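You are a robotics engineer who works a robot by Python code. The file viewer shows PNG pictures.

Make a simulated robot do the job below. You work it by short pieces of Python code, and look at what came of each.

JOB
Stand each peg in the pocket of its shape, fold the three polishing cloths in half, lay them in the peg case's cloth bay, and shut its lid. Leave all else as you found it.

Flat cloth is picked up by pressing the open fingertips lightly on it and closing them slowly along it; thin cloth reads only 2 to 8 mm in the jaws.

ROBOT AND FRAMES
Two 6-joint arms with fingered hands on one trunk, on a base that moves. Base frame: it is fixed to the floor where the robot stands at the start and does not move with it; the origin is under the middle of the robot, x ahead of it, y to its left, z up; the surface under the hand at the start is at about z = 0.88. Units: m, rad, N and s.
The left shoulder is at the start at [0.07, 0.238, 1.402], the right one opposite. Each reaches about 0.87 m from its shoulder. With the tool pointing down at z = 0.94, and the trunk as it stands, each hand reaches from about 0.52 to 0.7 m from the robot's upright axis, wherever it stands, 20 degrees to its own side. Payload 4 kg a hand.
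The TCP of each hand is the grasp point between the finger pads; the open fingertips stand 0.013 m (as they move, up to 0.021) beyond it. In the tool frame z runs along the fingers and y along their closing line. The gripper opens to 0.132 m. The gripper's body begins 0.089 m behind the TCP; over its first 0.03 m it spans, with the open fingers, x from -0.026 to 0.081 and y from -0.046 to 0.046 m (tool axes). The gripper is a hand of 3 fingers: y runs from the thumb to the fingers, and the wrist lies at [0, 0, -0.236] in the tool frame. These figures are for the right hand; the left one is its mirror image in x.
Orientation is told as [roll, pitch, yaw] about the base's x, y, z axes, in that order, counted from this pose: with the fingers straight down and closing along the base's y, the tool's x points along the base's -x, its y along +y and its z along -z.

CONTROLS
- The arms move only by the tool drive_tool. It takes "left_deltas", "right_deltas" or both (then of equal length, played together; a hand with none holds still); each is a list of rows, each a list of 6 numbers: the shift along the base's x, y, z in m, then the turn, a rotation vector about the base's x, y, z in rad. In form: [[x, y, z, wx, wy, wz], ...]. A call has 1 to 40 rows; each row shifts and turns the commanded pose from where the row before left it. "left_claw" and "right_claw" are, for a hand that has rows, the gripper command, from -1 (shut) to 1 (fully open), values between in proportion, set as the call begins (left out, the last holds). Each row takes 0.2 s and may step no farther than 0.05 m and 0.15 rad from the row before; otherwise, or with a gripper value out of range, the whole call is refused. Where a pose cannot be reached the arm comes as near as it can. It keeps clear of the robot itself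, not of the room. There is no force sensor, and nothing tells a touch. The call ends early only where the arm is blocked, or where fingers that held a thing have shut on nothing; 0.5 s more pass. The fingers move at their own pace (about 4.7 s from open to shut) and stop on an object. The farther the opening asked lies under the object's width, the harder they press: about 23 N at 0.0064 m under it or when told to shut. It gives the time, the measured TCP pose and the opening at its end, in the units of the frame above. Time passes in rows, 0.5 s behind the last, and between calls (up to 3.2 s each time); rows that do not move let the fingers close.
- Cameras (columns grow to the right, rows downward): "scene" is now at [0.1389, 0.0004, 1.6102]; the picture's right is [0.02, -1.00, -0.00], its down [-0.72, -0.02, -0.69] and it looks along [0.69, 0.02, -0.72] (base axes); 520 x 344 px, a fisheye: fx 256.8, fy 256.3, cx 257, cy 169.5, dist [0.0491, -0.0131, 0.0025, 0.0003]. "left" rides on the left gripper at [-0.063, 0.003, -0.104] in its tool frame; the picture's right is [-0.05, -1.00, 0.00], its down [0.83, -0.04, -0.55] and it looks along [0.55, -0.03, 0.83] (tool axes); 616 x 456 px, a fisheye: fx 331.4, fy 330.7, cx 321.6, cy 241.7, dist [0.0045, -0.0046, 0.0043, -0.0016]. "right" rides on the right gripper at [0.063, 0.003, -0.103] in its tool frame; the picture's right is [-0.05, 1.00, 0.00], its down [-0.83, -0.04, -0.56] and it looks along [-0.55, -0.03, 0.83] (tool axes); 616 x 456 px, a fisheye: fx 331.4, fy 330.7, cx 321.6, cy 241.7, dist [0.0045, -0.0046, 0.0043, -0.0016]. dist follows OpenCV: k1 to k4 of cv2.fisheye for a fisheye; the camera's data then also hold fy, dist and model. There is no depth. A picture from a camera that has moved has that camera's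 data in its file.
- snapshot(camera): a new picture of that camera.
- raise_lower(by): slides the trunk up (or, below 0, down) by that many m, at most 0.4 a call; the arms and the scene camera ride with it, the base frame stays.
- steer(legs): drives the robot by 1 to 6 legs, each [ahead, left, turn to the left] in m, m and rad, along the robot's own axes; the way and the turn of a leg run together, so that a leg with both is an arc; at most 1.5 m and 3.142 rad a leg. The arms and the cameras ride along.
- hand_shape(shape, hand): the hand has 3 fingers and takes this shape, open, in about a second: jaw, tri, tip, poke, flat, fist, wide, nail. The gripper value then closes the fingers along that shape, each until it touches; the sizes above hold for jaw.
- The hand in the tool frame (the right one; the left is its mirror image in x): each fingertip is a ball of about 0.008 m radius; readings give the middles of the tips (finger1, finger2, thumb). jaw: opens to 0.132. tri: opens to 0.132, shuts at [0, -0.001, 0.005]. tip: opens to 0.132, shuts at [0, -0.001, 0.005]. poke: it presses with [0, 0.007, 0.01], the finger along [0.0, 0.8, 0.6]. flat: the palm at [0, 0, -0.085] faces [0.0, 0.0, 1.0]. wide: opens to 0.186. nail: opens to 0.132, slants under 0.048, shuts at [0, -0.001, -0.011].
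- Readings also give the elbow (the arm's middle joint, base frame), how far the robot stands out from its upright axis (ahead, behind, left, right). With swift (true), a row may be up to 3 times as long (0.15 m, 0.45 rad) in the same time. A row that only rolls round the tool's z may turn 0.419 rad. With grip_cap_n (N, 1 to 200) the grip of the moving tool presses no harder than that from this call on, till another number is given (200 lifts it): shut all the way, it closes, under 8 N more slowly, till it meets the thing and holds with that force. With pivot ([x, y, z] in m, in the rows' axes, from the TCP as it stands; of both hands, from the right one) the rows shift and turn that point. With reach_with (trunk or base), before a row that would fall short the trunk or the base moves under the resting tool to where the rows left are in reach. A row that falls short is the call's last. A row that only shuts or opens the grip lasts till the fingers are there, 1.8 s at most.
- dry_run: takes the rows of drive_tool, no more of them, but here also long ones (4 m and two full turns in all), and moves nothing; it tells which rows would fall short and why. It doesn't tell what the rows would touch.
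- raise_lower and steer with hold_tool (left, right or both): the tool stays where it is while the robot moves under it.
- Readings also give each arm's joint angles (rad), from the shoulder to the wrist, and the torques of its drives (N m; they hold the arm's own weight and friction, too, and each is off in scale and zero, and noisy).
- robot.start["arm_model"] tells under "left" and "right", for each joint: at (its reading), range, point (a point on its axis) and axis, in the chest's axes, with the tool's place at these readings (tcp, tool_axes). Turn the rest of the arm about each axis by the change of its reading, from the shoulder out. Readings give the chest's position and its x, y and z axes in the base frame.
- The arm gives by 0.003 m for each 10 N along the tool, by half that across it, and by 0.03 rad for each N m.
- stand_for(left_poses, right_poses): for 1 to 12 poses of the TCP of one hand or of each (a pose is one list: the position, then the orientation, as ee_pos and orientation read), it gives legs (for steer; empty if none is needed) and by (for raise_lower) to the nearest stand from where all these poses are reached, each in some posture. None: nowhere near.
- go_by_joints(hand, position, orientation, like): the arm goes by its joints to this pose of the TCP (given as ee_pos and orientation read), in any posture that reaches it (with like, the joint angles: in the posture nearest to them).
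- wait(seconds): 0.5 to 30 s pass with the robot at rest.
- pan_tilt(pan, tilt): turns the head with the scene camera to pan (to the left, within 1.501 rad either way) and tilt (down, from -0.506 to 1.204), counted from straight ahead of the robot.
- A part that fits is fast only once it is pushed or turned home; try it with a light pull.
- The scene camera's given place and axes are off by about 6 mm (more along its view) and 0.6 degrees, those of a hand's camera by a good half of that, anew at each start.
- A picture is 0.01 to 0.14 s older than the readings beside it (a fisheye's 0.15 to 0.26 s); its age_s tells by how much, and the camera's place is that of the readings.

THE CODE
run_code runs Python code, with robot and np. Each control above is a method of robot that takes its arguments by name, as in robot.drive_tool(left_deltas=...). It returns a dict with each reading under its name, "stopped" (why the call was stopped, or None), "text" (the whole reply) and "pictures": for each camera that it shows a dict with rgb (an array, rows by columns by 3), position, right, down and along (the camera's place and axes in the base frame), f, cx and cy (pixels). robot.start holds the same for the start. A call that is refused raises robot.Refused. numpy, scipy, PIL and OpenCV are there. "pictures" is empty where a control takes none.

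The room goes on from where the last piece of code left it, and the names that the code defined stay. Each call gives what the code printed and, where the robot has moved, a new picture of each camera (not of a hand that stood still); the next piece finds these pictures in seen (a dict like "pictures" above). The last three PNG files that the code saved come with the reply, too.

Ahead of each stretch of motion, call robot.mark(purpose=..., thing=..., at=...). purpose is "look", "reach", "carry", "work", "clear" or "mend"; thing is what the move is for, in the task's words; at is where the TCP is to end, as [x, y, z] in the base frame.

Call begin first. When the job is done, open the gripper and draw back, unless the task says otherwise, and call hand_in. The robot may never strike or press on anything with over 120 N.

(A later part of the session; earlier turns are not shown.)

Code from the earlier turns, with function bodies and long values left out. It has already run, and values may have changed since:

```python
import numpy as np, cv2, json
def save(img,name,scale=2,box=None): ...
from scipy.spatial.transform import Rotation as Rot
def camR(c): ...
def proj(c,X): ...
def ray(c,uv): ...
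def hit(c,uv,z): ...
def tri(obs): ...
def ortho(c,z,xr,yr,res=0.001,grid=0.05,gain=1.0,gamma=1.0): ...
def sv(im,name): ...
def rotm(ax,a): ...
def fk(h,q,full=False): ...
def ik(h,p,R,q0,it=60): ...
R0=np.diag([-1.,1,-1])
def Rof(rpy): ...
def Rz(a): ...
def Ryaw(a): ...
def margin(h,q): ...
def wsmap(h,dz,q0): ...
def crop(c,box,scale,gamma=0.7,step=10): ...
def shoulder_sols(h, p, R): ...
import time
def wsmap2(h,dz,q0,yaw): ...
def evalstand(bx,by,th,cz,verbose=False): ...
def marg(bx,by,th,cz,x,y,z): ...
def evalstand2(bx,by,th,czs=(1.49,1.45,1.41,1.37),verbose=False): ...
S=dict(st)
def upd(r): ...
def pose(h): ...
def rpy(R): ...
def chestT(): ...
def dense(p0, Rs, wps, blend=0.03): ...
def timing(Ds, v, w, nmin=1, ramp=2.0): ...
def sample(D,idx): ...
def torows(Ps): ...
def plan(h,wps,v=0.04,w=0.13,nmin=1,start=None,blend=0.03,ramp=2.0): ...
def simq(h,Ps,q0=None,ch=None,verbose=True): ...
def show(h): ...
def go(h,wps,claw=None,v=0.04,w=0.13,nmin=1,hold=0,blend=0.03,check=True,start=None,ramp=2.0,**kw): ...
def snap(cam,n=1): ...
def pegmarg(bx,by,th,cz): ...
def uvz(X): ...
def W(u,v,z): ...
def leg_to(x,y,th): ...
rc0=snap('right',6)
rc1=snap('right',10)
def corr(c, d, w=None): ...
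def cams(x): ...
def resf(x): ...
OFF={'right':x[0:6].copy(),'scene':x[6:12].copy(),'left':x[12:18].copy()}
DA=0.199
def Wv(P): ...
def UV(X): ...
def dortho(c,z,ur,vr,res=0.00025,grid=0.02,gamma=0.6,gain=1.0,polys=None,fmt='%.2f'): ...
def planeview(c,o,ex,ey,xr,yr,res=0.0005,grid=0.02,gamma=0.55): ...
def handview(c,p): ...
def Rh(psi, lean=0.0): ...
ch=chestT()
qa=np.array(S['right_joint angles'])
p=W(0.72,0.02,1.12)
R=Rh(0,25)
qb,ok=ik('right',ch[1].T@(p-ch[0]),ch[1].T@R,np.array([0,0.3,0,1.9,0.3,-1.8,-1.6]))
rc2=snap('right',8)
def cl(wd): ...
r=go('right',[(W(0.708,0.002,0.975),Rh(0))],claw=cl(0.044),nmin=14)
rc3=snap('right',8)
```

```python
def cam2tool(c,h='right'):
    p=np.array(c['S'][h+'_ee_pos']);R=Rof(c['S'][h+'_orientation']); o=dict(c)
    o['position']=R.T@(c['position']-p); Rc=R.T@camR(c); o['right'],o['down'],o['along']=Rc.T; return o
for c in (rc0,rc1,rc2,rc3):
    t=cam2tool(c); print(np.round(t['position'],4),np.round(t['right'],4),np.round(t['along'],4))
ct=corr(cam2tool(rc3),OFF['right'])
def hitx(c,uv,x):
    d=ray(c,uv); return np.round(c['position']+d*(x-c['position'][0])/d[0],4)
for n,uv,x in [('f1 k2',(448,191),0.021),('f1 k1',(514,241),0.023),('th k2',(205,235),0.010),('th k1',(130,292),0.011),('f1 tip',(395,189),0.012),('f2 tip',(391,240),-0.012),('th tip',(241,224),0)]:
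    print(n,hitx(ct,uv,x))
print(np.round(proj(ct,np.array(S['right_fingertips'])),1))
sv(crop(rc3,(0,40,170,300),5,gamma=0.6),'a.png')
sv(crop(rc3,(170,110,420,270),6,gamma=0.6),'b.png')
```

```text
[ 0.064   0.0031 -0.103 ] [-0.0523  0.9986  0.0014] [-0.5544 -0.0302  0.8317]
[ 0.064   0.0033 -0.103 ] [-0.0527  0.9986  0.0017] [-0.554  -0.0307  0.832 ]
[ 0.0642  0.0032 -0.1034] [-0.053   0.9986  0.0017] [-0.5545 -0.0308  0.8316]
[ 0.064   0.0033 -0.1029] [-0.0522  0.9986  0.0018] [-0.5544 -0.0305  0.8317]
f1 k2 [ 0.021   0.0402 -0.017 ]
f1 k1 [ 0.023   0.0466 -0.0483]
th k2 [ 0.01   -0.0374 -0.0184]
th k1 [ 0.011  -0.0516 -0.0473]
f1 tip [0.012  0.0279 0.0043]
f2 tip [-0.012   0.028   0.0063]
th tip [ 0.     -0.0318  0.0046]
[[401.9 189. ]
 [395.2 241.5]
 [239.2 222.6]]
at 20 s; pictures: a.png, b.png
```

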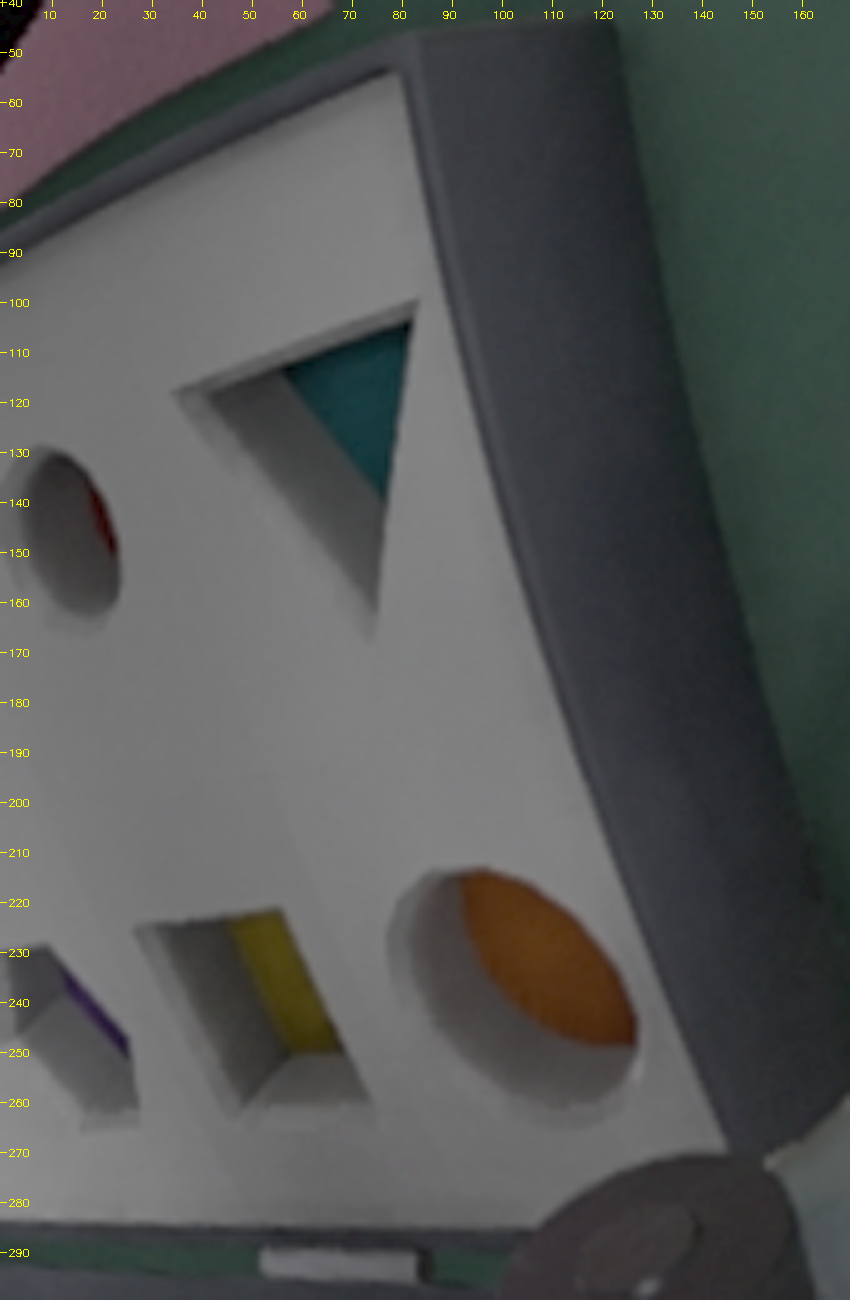

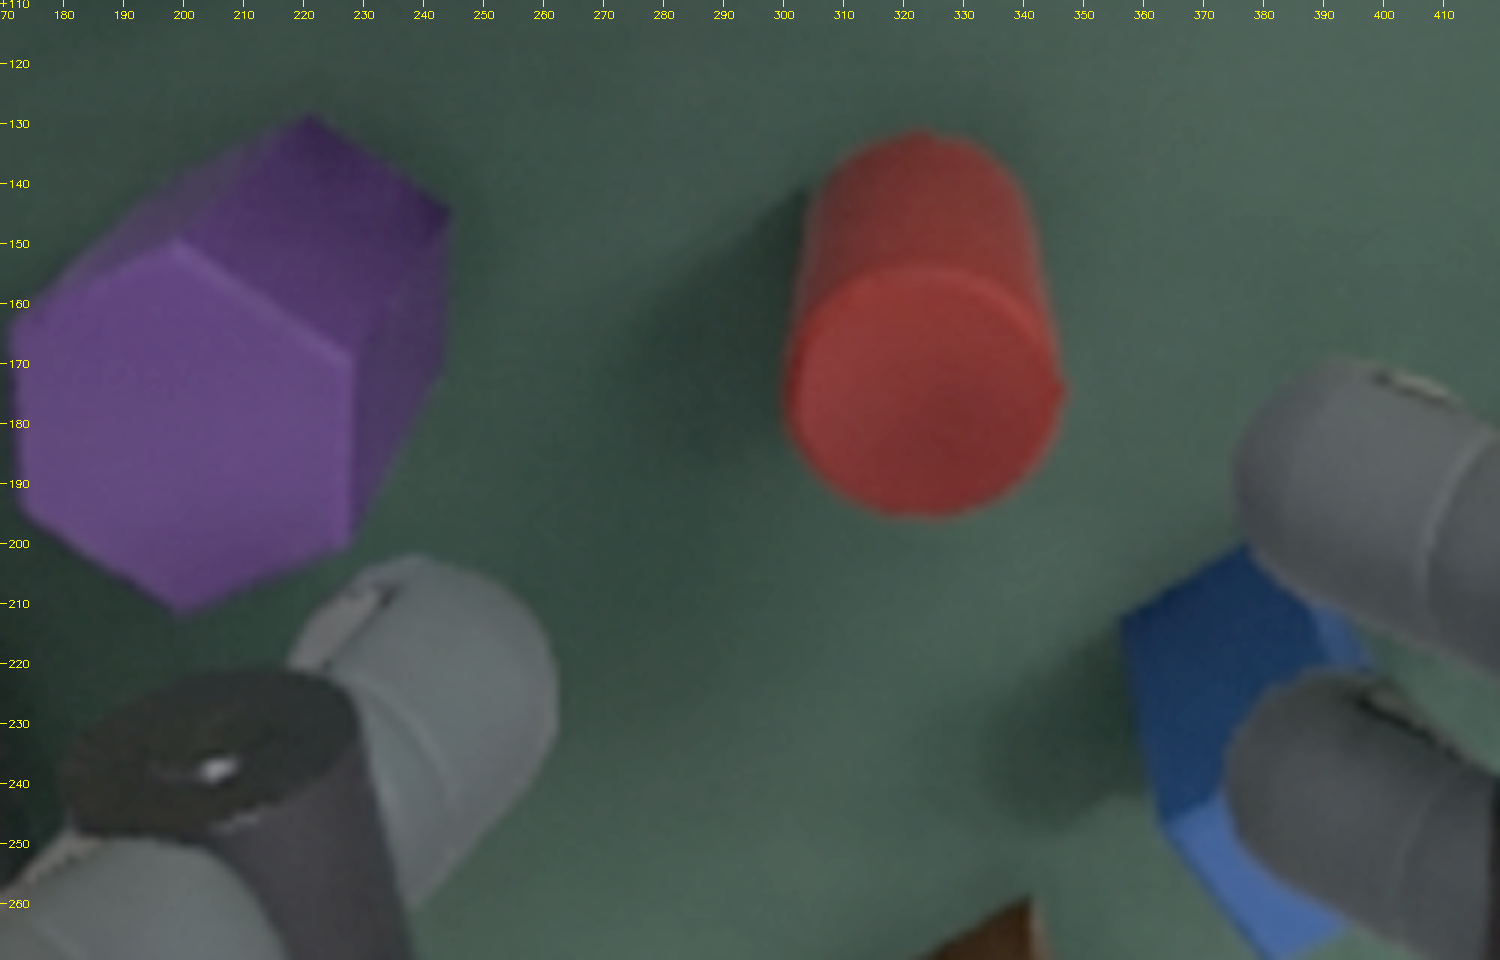

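```python
from scipy.ndimage import map_coordinates, gaussian_filter1d
from scipy.spatial import ConvexHull
ct0=corr(cam2tool(rc1),OFF['right'])
print([hitx(ct0,uv,x) for uv,x in [((521,196),0.021),((541,252),0.023),((130,243),0.010),((118,298),0.011)]])
CT=cam2tool(rc1); CT={k:CT[k] for k in ('position','right','down','along','f','fy','cx','cy','dist')}
# ---- shapes (mm-true, in metres), reference direction +u as in the pocket
def reg(n,apo,ph=0):
    a=ph+np.arange(n)*2*np.pi/n; return apo/np.cos(np.pi/n)*np.stack([np.cos(a),np.sin(a)],1)
def shape(n,s,off=0.):
    if n in('red','orange'): return reg(48,(s[0]+off)*np.cos(np.pi/48)**0.5)
    if n in('yellow','blue'): return reg(4,s[0]+off,np.pi/4)
    if n=='teal': return reg(3,s[0]+off)
    if n=='black': return reg(5,s[0]+off)
    if n=='purple': return reg(6,s[0]+off,np.pi/6)
    if n=='white': a,b=s[0]+off,s[1]+off; return np.array([[a,b],[-a,b],[-a,-b],[a,-b]])
    if n=='brown':
        hh,a,b=s[:3]; k=(a-b)/(2*hh); e=off*np.hypot(1,k); H=hh+off; m=(a+b)/2+e
        return np.array([[H,m-k*H],[-H,m+k*H],[-H,-m-k*H],[H,-m+k*H]])
    if n=='pink':
        r=s[0]+off; d=s[1]+off; a=np.arccos(-d/r); t=np.linspace(-a,a,33); return r*np.stack([np.cos(t),np.sin(t)],1)
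PR={};SG={};P0V={}
def setp(k,v,sg): PR[k]=np.array(v,float); P0V[k]=np.array(v,float); SG[k]=np.array(sg,float)*np.ones(len(v))
setp('cam',np.zeros(6),[.002]*3+[.004]*3); PR['cam']=OFF['right'].copy()
setp('intr',np.zeros(3),[.001,.3,.3])
setp('zt',[0.8765],.003)
init={'red':(0.7099,0.0024,0,[.012,0,0]),'orange':(0.8435,-0.0852,0,[.020,0,0]),'yellow':(0.902,-0.028,-24,[.017,0,0]),'blue':(0.760,0.038,34,[.011,0,0]),'teal':(0.650,-0.0405,62,[.011,0,0]),'black':(0.7365,0.0945,11,[.0135,0,0]),'purple':(0.709,-0.066,18,[.016,0,0]),'white':(0.9313,-0.127,-95,[.022,.008,0]),'brown':(0.816,0.001,34,[.012,.018,.009]),'pink':(0.870,0.066,67,[.019,.010,0])}
for n,(u,v,a,s) in init.items():
    setp('pos_'+n,[u,v,np.radians(a)],[.01,.01,0.3]); setp('sz_'+n,s+[0.036 if n=='white' else 0.045],[.002,.002,.002,.005]); setp('dpk_'+n,[0,0],[.0002 if n in('red','orange','yellow','blue','purple','white') else .003,.0002])
setp('board',[0.702,-0.2665,0,0.921],[.005,.005,.02,.003])
setp('grid',[0.057,0.040],.002)
setp('pk',[0.0008,0.002,0.002,0.020],[.001,.001,.001,.004])  # clearance, chamfer width, chamfer depth, depth
COL={'orange':(1,2),'yellow':(1,1),'purple':(1,0),'pink':(1,-1),'white':(1,-2),'teal':(-1,2),'red':(-1,1),'brown':(-1,0),'blue':(-1,-1),'black':(-1,-2)}
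def R2(a): return np.array([[np.cos(a),-np.sin(a)],[np.sin(a),np.cos(a)]])
def pkpos(n,P=PR):
    b=P['board']; g=P['grid']; return b[:2]+R2(b[2])@(np.array([COL[n][0]*g[1],COL[n][1]*g[0]])+P['dpk_'+n])
CH=0.0008
def pegloc(n,P=PR):
    s=P['sz_'+n]; a=shape(n,s); b=shape(n,s,-CH); h=s[3]; f=lambda q,z:np.c_[q,np.full(len(q),z)]
    return np.vstack([f(b,0),f(a,CH),f(a,h-CH),f(b,h)])
def verts(o,P,vw=None):
    t,n=o[0],o[1]
    if t=='peg':
        L=pegloc(n,P); p=P['pos_'+n]; return Wv(np.c_[L[:,:2]@R2(p[2]).T+p[:2],L[:,2]+P['zt'][0]])
    if t=='seat':
        L=pegloc(n,P); p=P['seat_'+n]; b=P['board']; return Wv(np.c_[L[:,:2]@R2(p[2]+b[2]).T+p[:2]+pkpos(n,P),L[:,2]+b[3]-P['pk'][3]+p[3]])
    if t=='held':
        L=pegloc(n,P); g=P[o[2]]; p,R=toolpose(vw,P)
        return (L@(R0@Rot.from_rotvec([g[3],g[4],0]).as_matrix()@Rz(g[5])).T+g[:3])@R.T+p
    if t=='pk':
        s=P['sz_'+n]; k=P['pk']; b=P['board']; c=pkpos(n,P); out=[]
        for off,z in ((k[0]+k[1],b[3]),(k[0],b[3]-k[2]),(k[0],b[3]-k[3])):
            q=shape(n,s,off)@R2(b[2]).T+c; out.append(np.c_[q,np.full(len(q),z)])
        return Wv(np.vstack(out))
def keys(o):
    t,n=o[0],o[1]
    return {'peg':['pos_'+n,'sz_'+n,'zt'],'seat':['seat_'+n,'sz_'+n,'board','grid','pk','dpk_'+n],'held':['sz_'+n,o[-1]],'pk':['sz_'+n,'board','grid','pk','dpk_'+n]}[t]
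VW={}
def toolpose(vw,P=PR):
    w=P['vw_'+vw['id']]; return vw['p']+w[:3],Rot.from_rotvec(w[3:]).as_matrix()@vw['R']
def camtool(P=PR):
    t=corr(CT,P['cam']); i=P['intr']; t['f']=CT['f']*(1+i[0]); t['fy']=CT['fy']*(1+i[0]); t['cx']=CT['cx']+i[1]; t['cy']=CT['cy']+i[2]; return t
def camof(vw,P=PR,img=False):
    t=camtool(P); p,R=toolpose(vw,P); t['position']=p+R@t['position']
    for k in('right','down','along'): t[k]=R@t[k]
    if img: t['rgb']=vw['c']['rgb']; t['rgbf']=vw['c']['rgbf']
    return t
def fingers(tips):
    caps=[]
    for i,t in enumerate(np.array(tips)):
        sg=1 if i<2 else -1; y=abs(t[1]); f=(0.074-y)/0.044
        k2=np.array([t[0],sg*(y+0.002+0.007*f),-0.018]); k1=np.array([t[0],sg*(0.070-0.021*f),-0.048]); k0=np.array([t[0],sg*0.035,-0.092])
        caps+=[(t,k2,0.0085,0.011),(k2,k1,0.012,0.013),(k1,k0,0.013,0.013)]
    return caps
def fmask(tips):
    m=np.zeros((456,616),np.uint8); t=camtool()
    for a,b,ra,rb in fingers(tips):
        for s in np.linspace(0,1,12):
            X=a+(b-a)*s; r=ra+(rb-ra)*s; d=X-t['position']; L=np.linalg.norm(d); d/=L
            e1=np.cross(d,[0,1,0]); e1/=np.linalg.norm(e1); e2=np.cross(d,e1); an=np.linspace(0,2*np.pi,24)[:,None]
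            cv2.fillPoly(m,[np.round(proj(t,X+r*1.03*(np.cos(an)*e1+np.sin(an)*e2))).astype(np.int32)],1)
    m[440:]=1; yy,xx=np.mgrid[:456,:616]; m[np.hypot(xx-321.6,yy-241.7)>355]=1
    return cv2.dilate(m,np.ones((7,7),np.uint8))
def addview(id,c,objs,sp=0.0007,sr=0.0015):
    VW[id]=dict(id=id,c=c,p=np.array(c['S']['right_ee_pos']),R=Rof(c['S']['right_orientation']),objs=objs,fm=fmask(c['S']['right_fingertips']),meas={})
    setp('vw_'+id,np.zeros(6),[sp]*3+[sr]*3)
def hull(cam,X):
    d=X-cam['position']; a=d.mean(0); a/=np.linalg.norm(a); e1=np.cross(a,cam['right']); e1/=np.linalg.norm(e1); e2=np.cross(a,e1)
    return ConvexHull(np.stack([d@e1,d@e2],1)/np.maximum(d@a,1e-3)[:,None]).vertices
def outline(cam,X,idx,k=6):
    A=X[idx];B=np.roll(A,-1,0); t=np.linspace(0,1,k,endpoint=False)[None,:,None]
    return proj(cam,(A[:,None]*(1-t)+B[:,None]*t).reshape(-1,3))
def polymask(uv,dil=0):
    m=np.zeros((456,616),np.uint8); cv2.fillPoly(m,[np.round(np.clip(uv,-3000,3000)*8).astype(np.int32)],1,cv2.LINE_8,3)
    if dil>0: m=cv2.dilate(m,np.ones((2*dil+1,2*dil+1),np.uint8))
    if dil<0: m=cv2.erode(m,np.ones((-2*dil+1,-2*dil+1),np.uint8))
    return m
def boxv(u0,u1,v0,v1,z0,z1): return Wv(np.array([[u,v,z] for u in(u0,u1) for v in(v0,v1) for z in(z0,z1)]))
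def edgesamples(cam,X,idx,step=2.5,trim=2.0):
    I=[];J=[];T=[]; uv=proj(cam,X[idx]); n=len(idx); acc=0
    for k in range(n):
        L=np.linalg.norm(uv[(k+1)%n]-uv[k])
        if L>4*trim: ts=np.linspace(trim/L,1-trim/L,max(2,int((L-2*trim)/step)+1))
        elif n>12:
            acc+=L
            if acc<step: continue
            acc=0; ts=[0.5]
        else: continue
        for t in ts: I.append(idx[k]);J.append(idx[(k+1)%n]);T.append(t)
    I=np.array(I,int);J=np.array(J,int);T=np.array(T,float)
    if not len(I): return I,J,T,np.zeros((0,2)),np.zeros((0,2))
    Xs=X[I]*(1-T[:,None])+X[J]*T[:,None]; m=proj(cam,Xs); tg=proj(cam,Xs+(X[J]-X[I])*1e-3)-m; tg/=np.linalg.norm(tg,axis=1)[:,None]+1e-15
    nr=np.stack([tg[:,1],-tg[:,0]],1); nr*=np.sign(((m-uv.mean(0))*nr).sum(1))[:,None]
    return I,J,T,m,nr
def findedge(img,m,nr,w,mode):
    s=np.arange(-w-3,w+3.01,0.25); tg=np.stack([-nr[:,1],nr[:,0]],1); pr=0
    for o in(-1,0,1):
        q=m[:,None]+nr[:,None]*s[None,:,None]+tg[:,None]*o
        pr=pr+np.stack([map_coordinates(img[...,k],[q[...,1],q[...,0]],order=1,mode='nearest') for k in range(3)],-1)/3
    g=gaussian_filter1d(pr,2.5,axis=1,order=1)*4
    if mode=='up': sc=np.maximum(g.sum(-1)/1.732,0)
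    else:
        lum=g.mean(-1,keepdims=True); sc=np.sqrt((3*lum[...,0]**2)*0.5+((g-lum)**2).sum(-1)*2.0)
    wt=np.exp(-0.5*(s/(w*0.9))**2)*(np.abs(s)<=w); pk=np.zeros_like(sc,bool); pk[:,1:-1]=(sc[:,1:-1]>=sc[:,:-2])&(sc[:,1:-1]>sc[:,2:])
    k=np.clip((sc*wt*pk).argmax(1),1,len(s)-2); r=np.arange(len(m)); a,b,c=sc[r,k-1],sc[r,k],sc[r,k+1]
    d=s[k]+0.25*np.clip(0.5*(a-c)/np.minimum(a-2*b+c,-1e-9),-1,1)
    return d,b*(pk[r,k]&(np.abs(s[k])<=w))
def measure(vw,w=3,only=None):
    cam=camof(vw); img=vw['c']['rgbf']; b=PR['board']
    XS={o:verts(o,PR,vw) for o in vw['objs']}; sol={}
    for o,X in XS.items():
        if o[0]!='pk':
            d=X-cam['position']
            if (d@cam['along']/np.linalg.norm(d,axis=1)).min()<0.15: continue
            hi=hull(cam,X); sol[o]=(hi,polymask(outline(cam,X,hi),3),np.linalg.norm(X.mean(0)-cam['position']))
    lid=boxv(0.787,0.828,-0.45,-0.119,0.921,1.093); case=boxv(0.617,0.787,-0.45,-0.119,0.877,0.923)
    def raybox(Xs,B):
        B=UV(B); lo=B.min(0)-.002;hi=B.max(0)+.002; o=UV(cam['position']); d=UV(Xs)-o; d=np.where(np.abs(d)<1e-9,1e-9,d)
        t0=(lo-o)/d;t1=(hi-o)/d; a=np.minimum(t0,t1).max(1); e=np.maximum(t0,t1).min(1); return (a<e)&(a<1)&(e>0)
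    for o,X in XS.items():
        if only and not only(o): continue
        parts=[]; d=X-cam['position']
        if (d@cam['along']/np.linalg.norm(d,axis=1)).min()<0.15: vw['meas'].pop(o,None); continue
        occ=vw['fm'].copy(); dist=np.linalg.norm(X.mean(0)-cam['position'])
        for o2,(hi,mk,d2) in sol.items():
            if o2!=o and (d2<dist or o[0]=='pk'): occ|=mk
        if o[0]=='pk':
            n=len(X)//3; ids=[np.arange(n)+k*n for k in range(3)]; ol=[outline(cam,X,i,3).astype(np.float32) for i in ids]
            sd=lambda k,m:np.array([cv2.pointPolygonTest(ol[k],(float(a),float(c)),True) for a,c in m])
            for k in range(3):
                I,J,T,m,nr=edgesamples(cam,X,ids[k])
                if not len(I): continue
                if k==0: ok=sd(1,m)>0.3
                elif k==1: ok=(sd(0,m)>0.5)&(np.abs(sd(2,m))>2.0)
                else: ok=(sd(0,m)>2.5)&(sd(1,m)>2.5)
                parts.append((I[ok],J[ok],T[ok],m[ok],nr[ok],'up' if k<2 else 'col'))
        else:
            I,J,T,m,nr=edgesamples(cam,X,sol[o][0]); Xs=X[I]*(1-T[:,None])+X[J]*T[:,None]
            ok=~raybox(Xs,lid)
            if o[0]=='peg': ok&=~raybox(Xs,case)
            if o[0]=='seat': ok&=Xs[:,2]>b[3]+0.003
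            parts.append((I[ok],J[ok],T[ok],m[ok],nr[ok],'col'))
        A=[]
        for I,J,T,m,nr,mode in parts:
            ok=(m[:,0]>5)&(m[:,0]<610)&(m[:,1]>5)&(m[:,1]<450)
            ok[ok]=occ[np.round(m[ok,1]).astype(int),np.round(m[ok,0]).astype(int)]==0
            if ok.sum()==0: continue
            I,J,T,m,nr=I[ok],J[ok],T[ok],m[ok],nr[ok]; dd,g=findedge(img,m,nr,w,mode); ok=g>2.5
            A.append(np.c_[I,J,T,m+nr*dd[:,None],nr,np.minimum(g/10,1)][ok])
        A=np.vstack(A) if A else np.zeros((0,8))
        if len(A)>=4: vw['meas'][o]=A
        else: vw['meas'].pop(o,None)
def resid(vw,o,P,cam=None,X=None):
    A=vw['meas'][o]; X=verts(o,P,vw) if X is None else X; T=A[:,2:3]
    return ((proj(cam or camof(vw,P),X[A[:,0].astype(int)]*(1-T)+X[A[:,1].astype(int)]*T)-A[:,3:5])*A[:,5:7]).sum(1)
def solve(ids,free=None,it=3,sig=0.6,c=0.5):
    ks=set()
    for i in ids:
        for o in VW[i]['meas']: ks|=set(keys(o)+['cam','intr','vw_'+i])
    ks=sorted(k for k in ks if free is None or free(k)); ofs={};N=0
    for k in ks: ofs[k]=N; N+=len(PR[k])
    for _ in range(it):
        H=np.zeros((N,N));g=np.zeros(N); allr=[]
        for k in ks:
            s=slice(ofs[k],ofs[k]+len(PR[k])); H[s,s]+=np.diag(1/SG[k]**2); g[s]+=(PR[k]-P0V[k])/SG[k]**2
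        for i in ids:
            vw=VW[i]; cam=camof(vw); cp={}
            for k in ('cam','intr','vw_'+i):
                if k in ofs:
                    for j in range(len(PR[k])):
                        P=dict(PR);P[k]=PR[k].copy();P[k][j]+=1e-6; cp[k,j]=(camof(vw,P),P)
            for o,A in vw['meas'].items():
                X=verts(o,PR,vw); r=resid(vw,o,PR,cam,X); cols=[];Jm=[]
                for (k,j),(c2,P) in cp.items():
                    cols.append(ofs[k]+j); Jm.append((resid(vw,o,P,c2,None if o[0]=='held' else X)-r)/1e-6)
                for k in keys(o):
                    if k in ofs:
                        for j in range(len(PR[k])):
                            P=dict(PR);P[k]=PR[k].copy();P[k][j]+=1e-6; cols.append(ofs[k]+j); Jm.append((resid(vw,o,P,cam)-r)/1e-6)
                allr.append(r)
                if not cols: continue
                Jm=np.array(Jm).T; wt=A[:,7]/sig**2/(1+(r/c)**2)
                H[np.ix_(cols,cols)]+=Jm.T@(Jm*wt[:,None]); g[cols]+=Jm.T@(wt*r)
        d=-np.linalg.solve(H,g)
        for k in ks: PR[k]=PR[k]+d[ofs[k]:ofs[k]+len(PR[k])]
    Cv=np.sqrt(np.diag(np.linalg.inv(H))); SD.update({k:Cv[ofs[k]:ofs[k]+len(PR[k])] for k in ks})
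    r=np.concatenate(allr); return len(r),round(float(np.median(np.abs(r))),3)
SD={}
def overlay(id,box=(0,0,616,456),scale=2.5,gamma=0.6,pts=True):
    vw=VW[id]; cam=camof(vw); im=crop(vw['c'],box,scale,gamma,20); f=lambda uv:np.round((np.clip(uv,-3000,3000)-np.array(box[:2])+0.5)*scale*16-8).astype(np.int32)
    for o in vw['objs']:
        X=verts(o,PR,vw); d=X-cam['position']
        if (d@cam['along']/np.linalg.norm(d,axis=1)).min()<0.15: continue
        if o[0]=='pk': n=len(X)//3; L=[np.arange(n)+n]
        else: L=[hull(cam,X)]
        for i in L: cv2.polylines(im,[f(outline(cam,X,i))],True,(255,255,0) if o[0]=='held' else (0,255,255),1,cv2.LINE_AA,4)
        if pts and o in vw['meas']:
            r=resid(vw,o,PR)
            for a,e in zip(vw['meas'][o],r): cv2.circle(im,tuple(int(z) for z in f(a[3:5])),20,(0,255,0) if abs(e)<0.7 else (255,0,0),-1,cv2.LINE_AA,4)
    return im
allobj=[('peg',n) for n in init]+[('pk',n) for n in init]
addview('1',rc1,allobj);addview('2',rc2,allobj);addview('3',rc3,allobj)
t0=time.time()
for w,c_ in ((3,2),(5,2),(3,1),(2,0.6),(2,0.5)):
    for i in ('123' if w!=3 or c_!=2 else '1'): measure(VW[i],w if i!='1' else min(w,3))
    print(solve([i for i in '123' if VW[i]['meas']],c=c_),time.time()-t0)
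def rep(f=lambda k:True):
    for k in PR:
        if f(k): print(k,np.round(PR[k]*1000,2),np.round(SD.get(k,np.zeros(1))*1000,2))
rep()
sv(overlay('3'),'a.png'); sv(overlay('2',(0,0,460,240),3.4),'b.png'); sv(overlay('1',(90,10,450,230),4.4),'c.png')
```

```text
[array([ 0.021 ,  0.0651, -0.0209]), array([ 0.023 ,  0.0517, -0.0533]), array([ 0.01  , -0.0663, -0.0207]), array([ 0.011 , -0.0546, -0.0498])]
(398, 0.152) 0.43546366691589355
(1548, 0.258) 1.4824233055114746
(1665, 0.198) 2.4952614307403564
(1751, 0.179) 3.3681952953338623
(1690, 0.154) 4.252811670303345
cam [-0.22  0.72 -3.41 -2.21 -1.12  2.82] [1.62 1.27 1.31 1.81 2.3  2.38]
intr [ -0.54 -11.95 -71.95] [  0.92 289.99 289.5 ]
zt [876.05] [1.4]
pos_red [708.61   2.35 -58.7 ] [  1.35   1.65 118.91]
sz_red [11.65  0.    0.   45.4 ] [0.15 2.   2.   0.82]
dpk_red [ 0.01 -0.  ] [0.19 0.16]
pos_orange [ 843.3   -85.11 -173.87] [  1.41   1.72 123.16]
sz_orange [19.38  0.    0.   45.8 ] [0.09 2.   2.   0.3 ]
dpk_orange [-0.05 -0.07] [0.16 0.15]
pos_yellow [ 900.87  -27.04 -423.6 ] [1.48 1.76 9.05]
sz_yellow [17.    0.    0.   45.91] [0.1  2.   2.   0.29]
dpk_yellow [ 0.   -0.06] [0.15 0.14]
pos_blue [759.47  38.56 579.51] [ 1.36  1.67 12.1 ]
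sz_blue [11.09  0.    0.   45.02] [0.1  2.   2.   0.53]
dpk_blue [-0.01 -0.06] [0.2  0.18]
pos_teal [ 648.51  -40.4  1105.19] [1.33 1.65 4.7 ]
sz_teal [11.17  0.    0.   44.42] [0.08 2.   2.   0.68]
dpk_teal [0.4  0.15] [0.32 0.15]
pos_black [736.28  95.32 212.38] [ 1.39  1.7  12.64]
sz_black [14.55  0.    0.   45.6 ] [0.12 2.   2.   0.6 ]
dpk_black [-0.03  0.06] [0.61 0.19]
pos_purple [706.56 -65.75 311.41] [1.32 1.65 9.96]
sz_purple [16.42  0.    0.   45.59] [0.08 2.   2.   0.41]
dpk_purple [0.06 0.06] [0.17 0.15]
pos_white [  926.02  -126.4  -1676.51] [ 1.54  1.83 15.17]
sz_white [22.24  8.32  0.   45.53] [0.17 0.25 2.   0.44]
dpk_white [-0.01  0.01] [0.19 0.18]
pos_brown [816.26   2.54 596.01] [1.39 1.69 8.37]
sz_brown [11.91 19.12 10.11 45.67] [0.12 0.17 0.17 0.31]
dpk_brown [-1.39 -0.09] [0.54 0.17]
pos_pink [ 868.92   66.5  1187.98] [ 1.49  1.76 18.73]
sz_pink [18.78  9.59  0.   46.08] [0.15 0.29 2.   0.36]
dpk_pink [0.28 0.01] [0.37 0.17]
board [ 700.47 -266.79    4.48  920.97] [1.5  1.79 3.32 1.4 ]
grid [57.36 40.25] [0.19 0.19]
pk [ 2.19  2.28  1.1  20.98] [0.07 0.79 0.54 0.56]
vw_1 [ 0.16  1.08  0.35  1.39 -0.3   0.63] [0.58 0.55 0.66 1.21 1.25 0.99]
vw_2 [-0.62 -0.46 -0.8   0.38  1.93 -0.95] [0.54 0.46 0.55 1.18 1.12 1.01]
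vw_3 [ 0.56 -0.62  0.48 -1.17 -1.78  0.11] [0.52 0.47 0.6  1.15 1.12 0.98]
at 20 s; pictures: a.png, b.png, c.png
```

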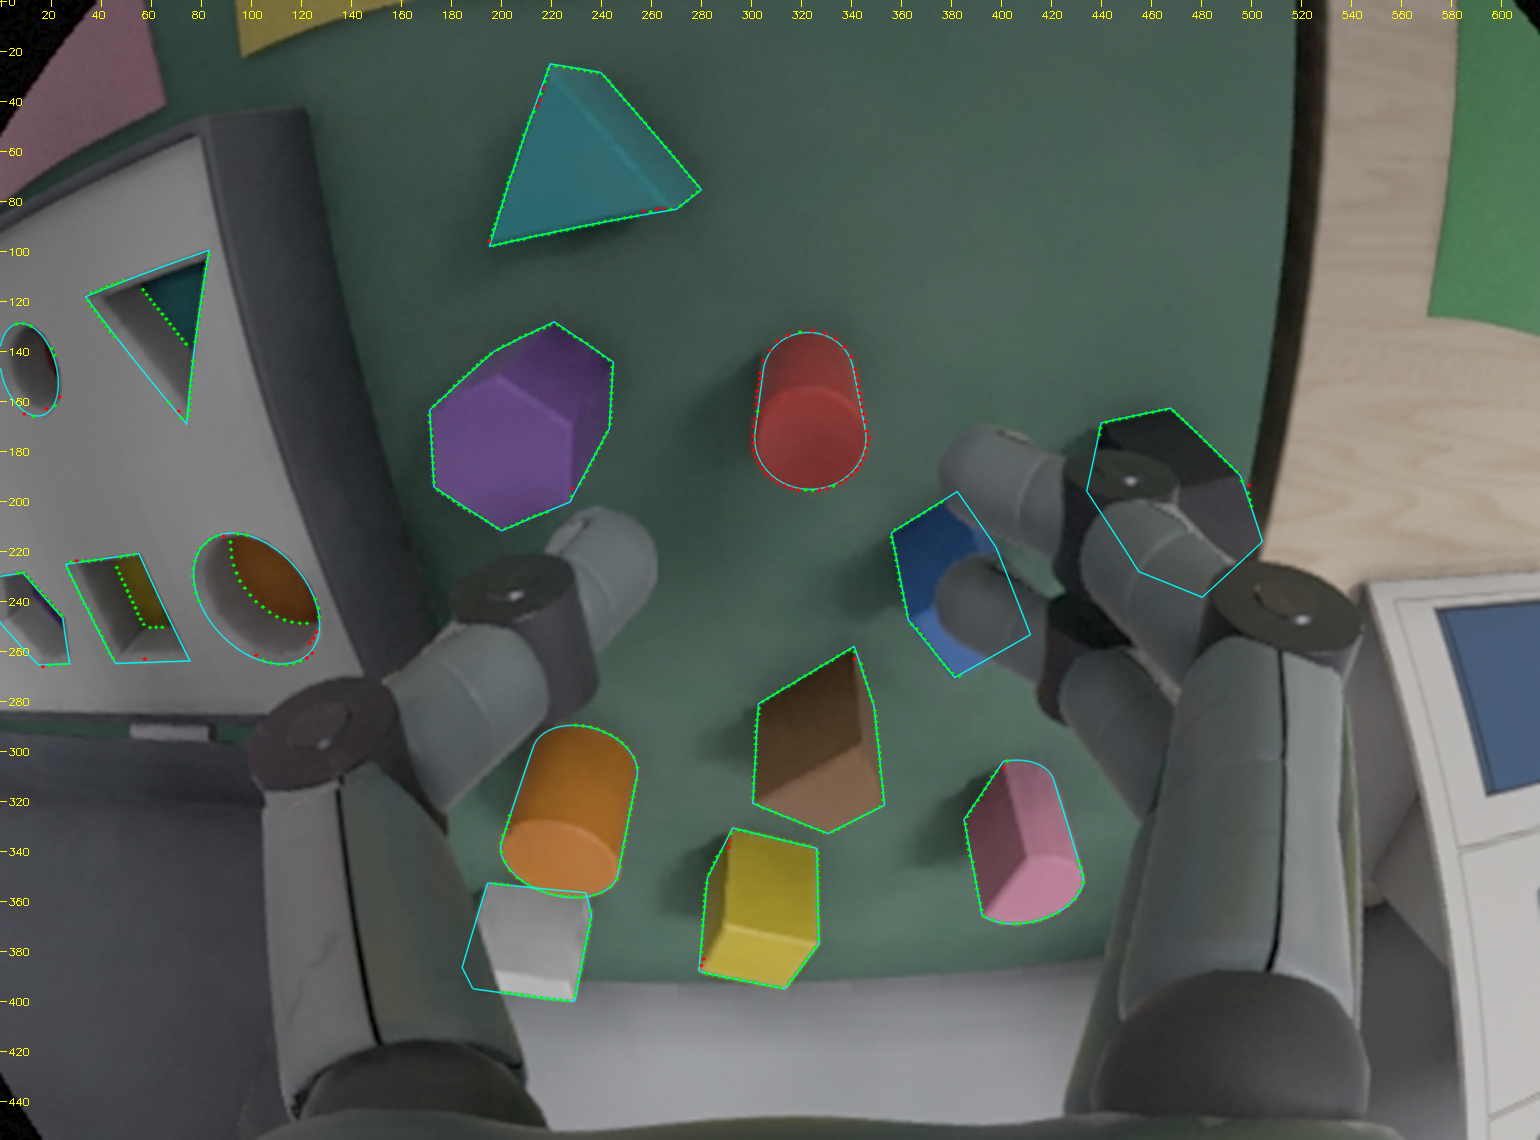

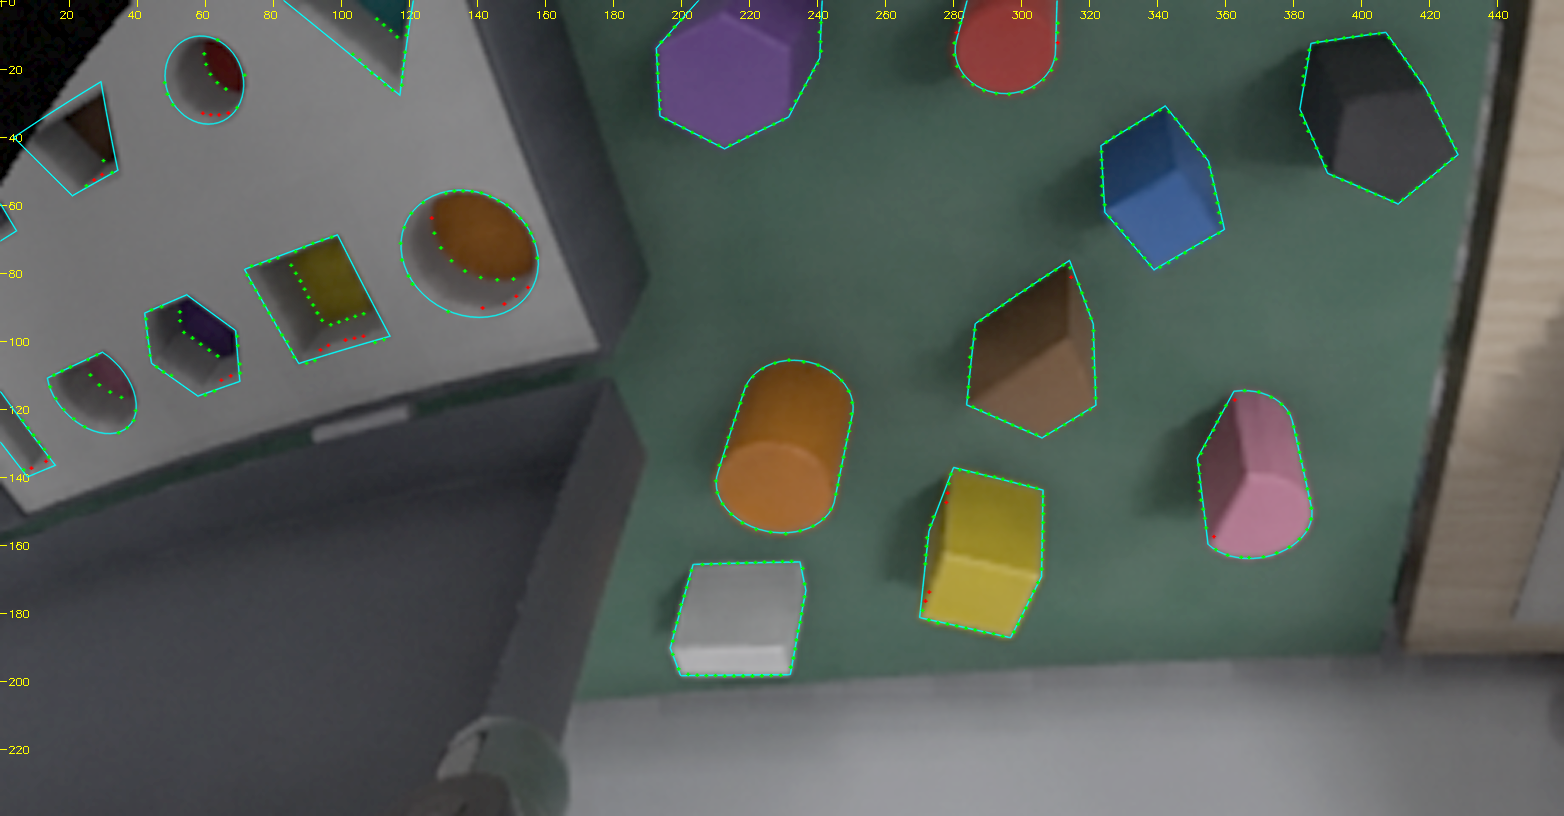

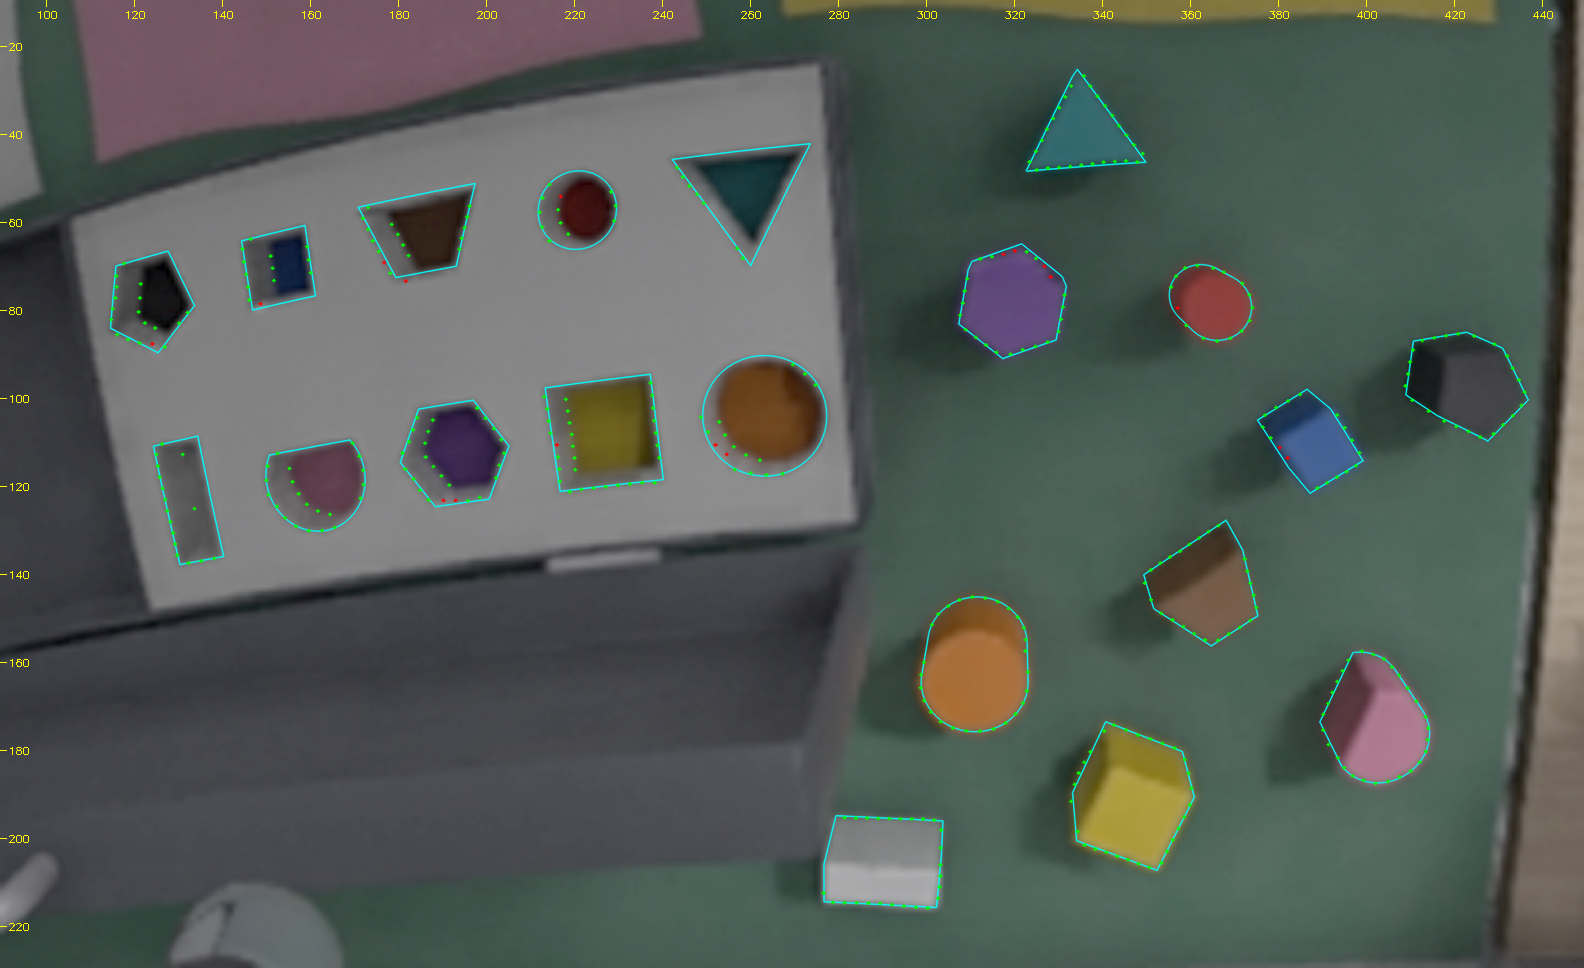

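```python
def fingers(tips):
    caps=[]
    for i,t in enumerate(np.array(tips)):
        sg=1 if i<2 else -1; y=abs(t[1]); f=(y-0.030)/0.044
        k2=np.array([t[0],sg*(y+(0.010 if i<2 else 0.007)-0.018*f),-0.018]); k1=np.array([t[0],sg*((0.047 if i<2 else 0.052)+(0.005*f if f>0 else 0.016*f)),-0.048]); k0=np.array([t[0],sg*0.032,-0.092])
        caps+=[(t,k2,0.009,0.011),(k2,k1,0.012,0.012),(k1,k0,0.012,0.012)]
    return caps
for i in VW: VW[i]['fm']=fmask(VW[i]['c']['S']['right_fingertips'])
setp('pk',[0.0008,0.0015,0.0025,0.020],[.0003,.0005,.001,.004]); PR['sz_red'][0]=0.012
for w,c_ in ((1.5,0.6),(1.5,0.5),(1.5,0.5)):
    for i in '123': measure(VW[i],w)
    print(solve('123',c=c_))
rep(lambda k:not k.startswith('dpk'))
sv(overlay('3',(0,60,150,290),5),'a.png'); sv(overlay('2',(0,0,200,160),6),'b.png')
m=VW['3']['fm']; im=rc3['rgb'].copy(); im[m>0]=im[m>0]//2+np.array([60,0,0],np.uint8); sv(im,'c.png')
```

```text
(1605, 0.127)
(1684, 0.115)
(1681, 0.113)
cam [-0.1   1.15 -3.44 -2.26 -0.43  1.32] [1.62 1.27 1.31 1.79 2.3  2.38]
intr [ -0.76 -23.04 -81.12] [  0.91 289.86 289.61]
zt [876.55] [1.4]
pos_red [708.82   2.51  55.13] [  1.34   1.65 177.3 ]
sz_red [11.9   0.    0.   45.25] [0.11 2.   2.   0.68]
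pos_orange [843.7  -84.78 -30.12] [  1.42   1.72 127.59]
sz_orange [19.38  0.    0.   45.79] [0.09 2.   2.   0.31]
pos_yellow [ 901.23  -26.66 -414.42] [1.49 1.76 8.94]
sz_yellow [17.12  0.    0.   45.73] [0.09 2.   2.   0.28]
pos_blue [759.63  38.83 577.1 ] [ 1.37  1.67 12.88]
sz_blue [11.14  0.    0.   44.73] [0.11 2.   2.   0.61]
pos_teal [ 648.8   -40.11 1104.95] [1.33 1.65 4.71]
sz_teal [11.05  0.    0.   45.22] [0.07 2.   2.   0.64]
pos_black [736.37  95.55 217.07] [ 1.39  1.7  12.28]
sz_black [14.59  0.    0.   45.36] [0.12 2.   2.   0.59]
pos_purple [706.9  -65.63 313.84] [1.33 1.65 9.35]
sz_purple [16.46  0.    0.   45.37] [0.08 2.   2.   0.41]
pos_white [  926.59  -126.04 -1671.12] [ 1.55  1.83 15.21]
sz_white [22.23  8.5   0.   45.44] [0.17 0.26 2.   0.45]
pos_brown [816.49   2.86 598.23] [1.39 1.69 8.35]
sz_brown [11.96 19.09 10.1  45.59] [0.13 0.18 0.17 0.31]
pos_pink [ 869.02   66.86 1196.91] [ 1.5   1.77 17.72]
sz_pink [18.87  9.59  0.   45.94] [0.16 0.33 2.   0.38]
board [ 701.66 -268.27    5.86  919.08] [1.5  1.8  3.38 1.35]
grid [57.74 40.38] [0.2  0.19]
pk [ 0.85  1.47  3.12 18.16] [0.1  0.31 0.31 0.32]
vw_1 [ 0.28  0.7   0.12  2.53 -0.33  1.03] [0.58 0.56 0.66 1.21 1.25 1.01]
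vw_2 [-0.63 -0.11 -0.59 -0.37  2.38 -0.95] [0.54 0.46 0.55 1.18 1.11 1.01]
vw_3 [ 0.41 -0.58  0.57 -1.66 -2.17 -0.33] [0.52 0.47 0.6  1.14 1.1  0.98]
at 20 s; pictures: a.png, b.png, c.png
```

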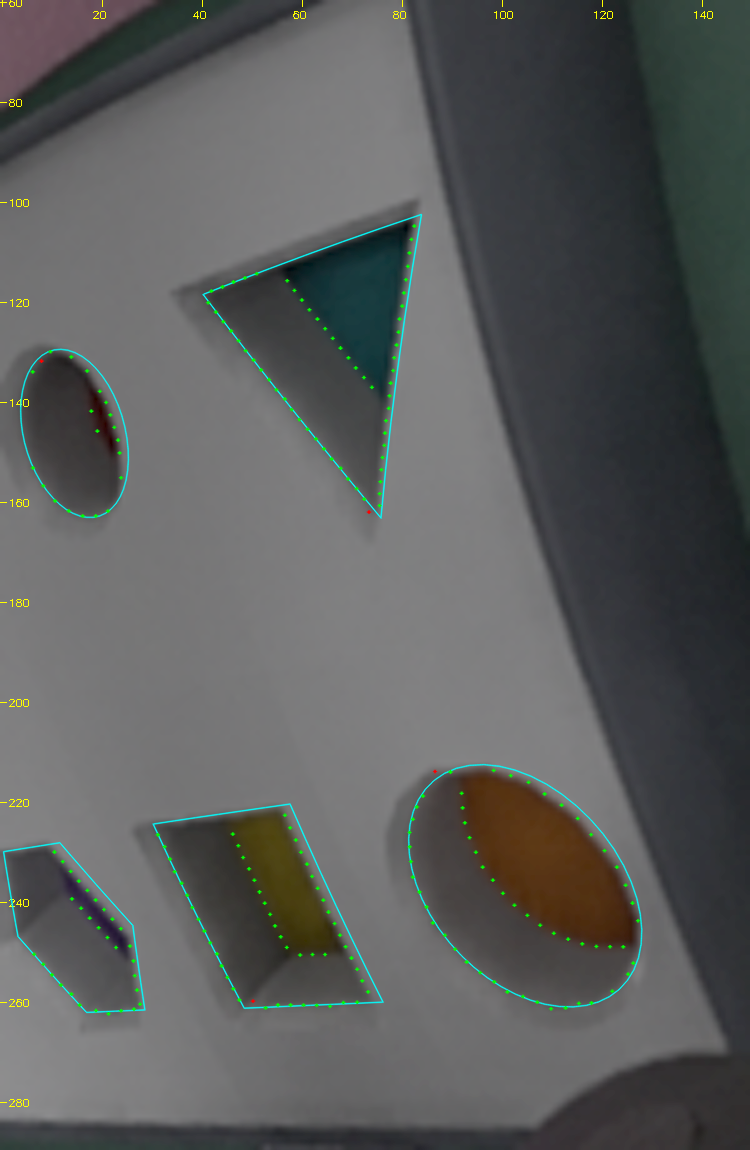

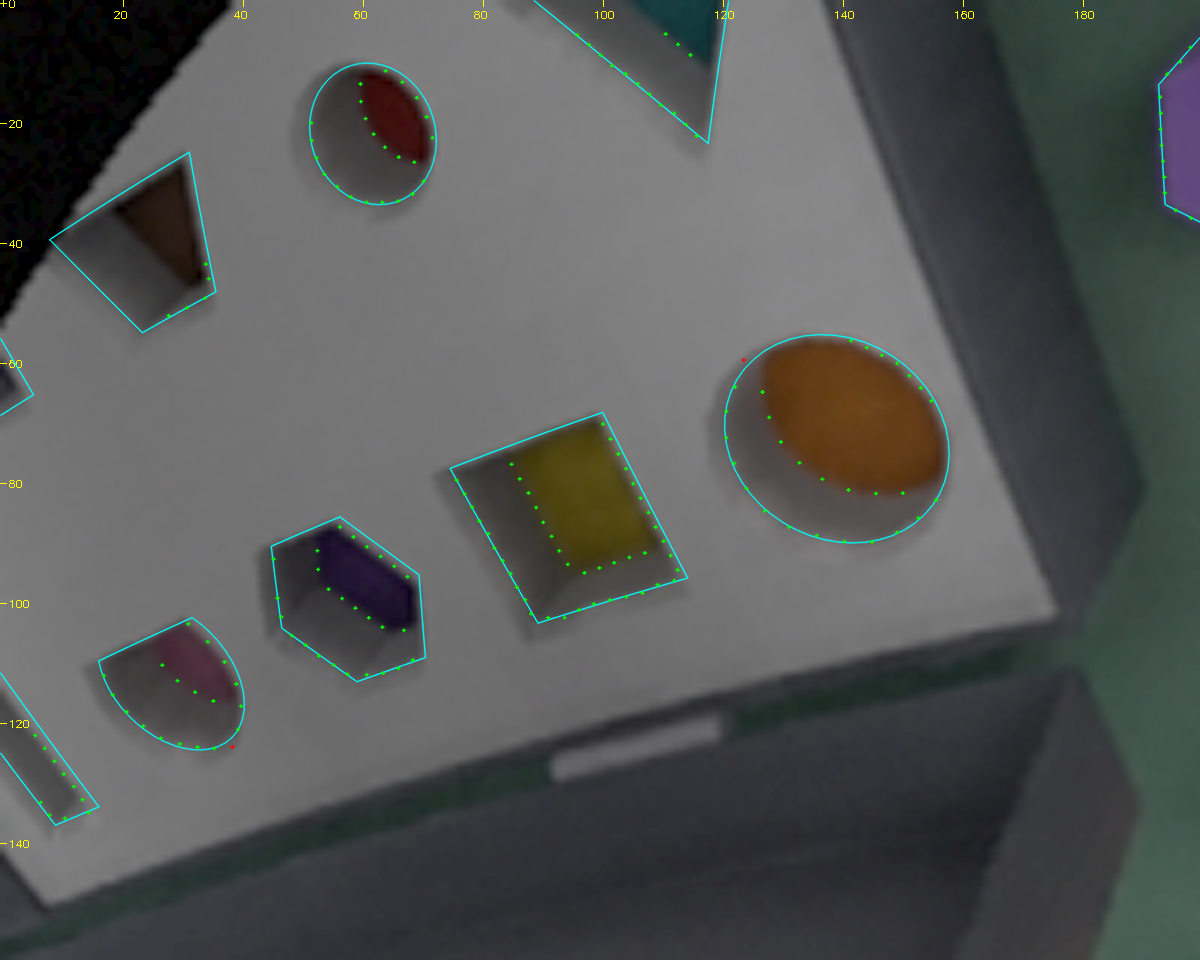

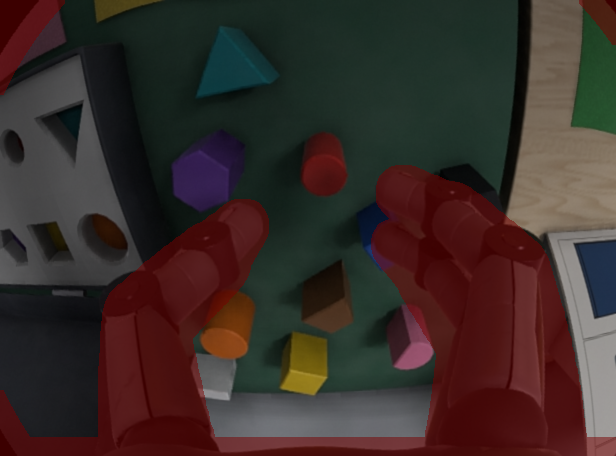

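```python
def graspP(n,psi,yoff,lean=0.,xoff=0.,depth=0.011):
    p=PR['pos_'+n]; top=PR['zt'][0]+PR['sz_'+n][3]; R=Rh(psi,lean)
    return W(p[0],p[1],top-depth)-R@np.array([xoff,yoff,0.005]),R
def close(h='right',cap=10,claw=-1,rows=1):
    r=upd(robot.drive_tool(**{h+'_deltas':[[0.]*6]*rows,h+'_claw':claw},grip_cap_n=cap)); print('stopped',r['stopped'],'t',S['t']); show(h); print(S[h+'_fingertips']); return r
p,R=graspP('red',0,0.0015)
robot.mark(purpose='reach',thing='red round peg',at=list(map(float,p)))
r=go('right',[(p,R)],v=0.018)
r=close()
g_red=snap('right',8)
sv(crop(g_red,(180,100,480,330),5,gamma=0.6),'a.png')
```

```text
rows 5 stopped None err mm [ 0.3 -0.2 -0.5] rot deg [-0.31  0.11 -0.11]
right [0.6949 0.1409 0.9153] rpy deg [-0.3  0.2 11.3] open 0.0446 q [-0.05  0.11  0.    1.68  0.1  -1.64 -1.54] chest z 1.4816
stopped None t 22.8
right [0.6951 0.1407 0.9154] rpy deg [-0.3  0.2 11.3] open 0.0162 q [-0.05  0.11  0.    1.68  0.1  -1.64 -1.54] chest z 1.4815
[[0.0121, 0.0149, 0.0056], [-0.0116, 0.015, 0.0063], [0.0005, -0.017, 0.0033]]
at 23 s; pictures: scene, right, a.png
```

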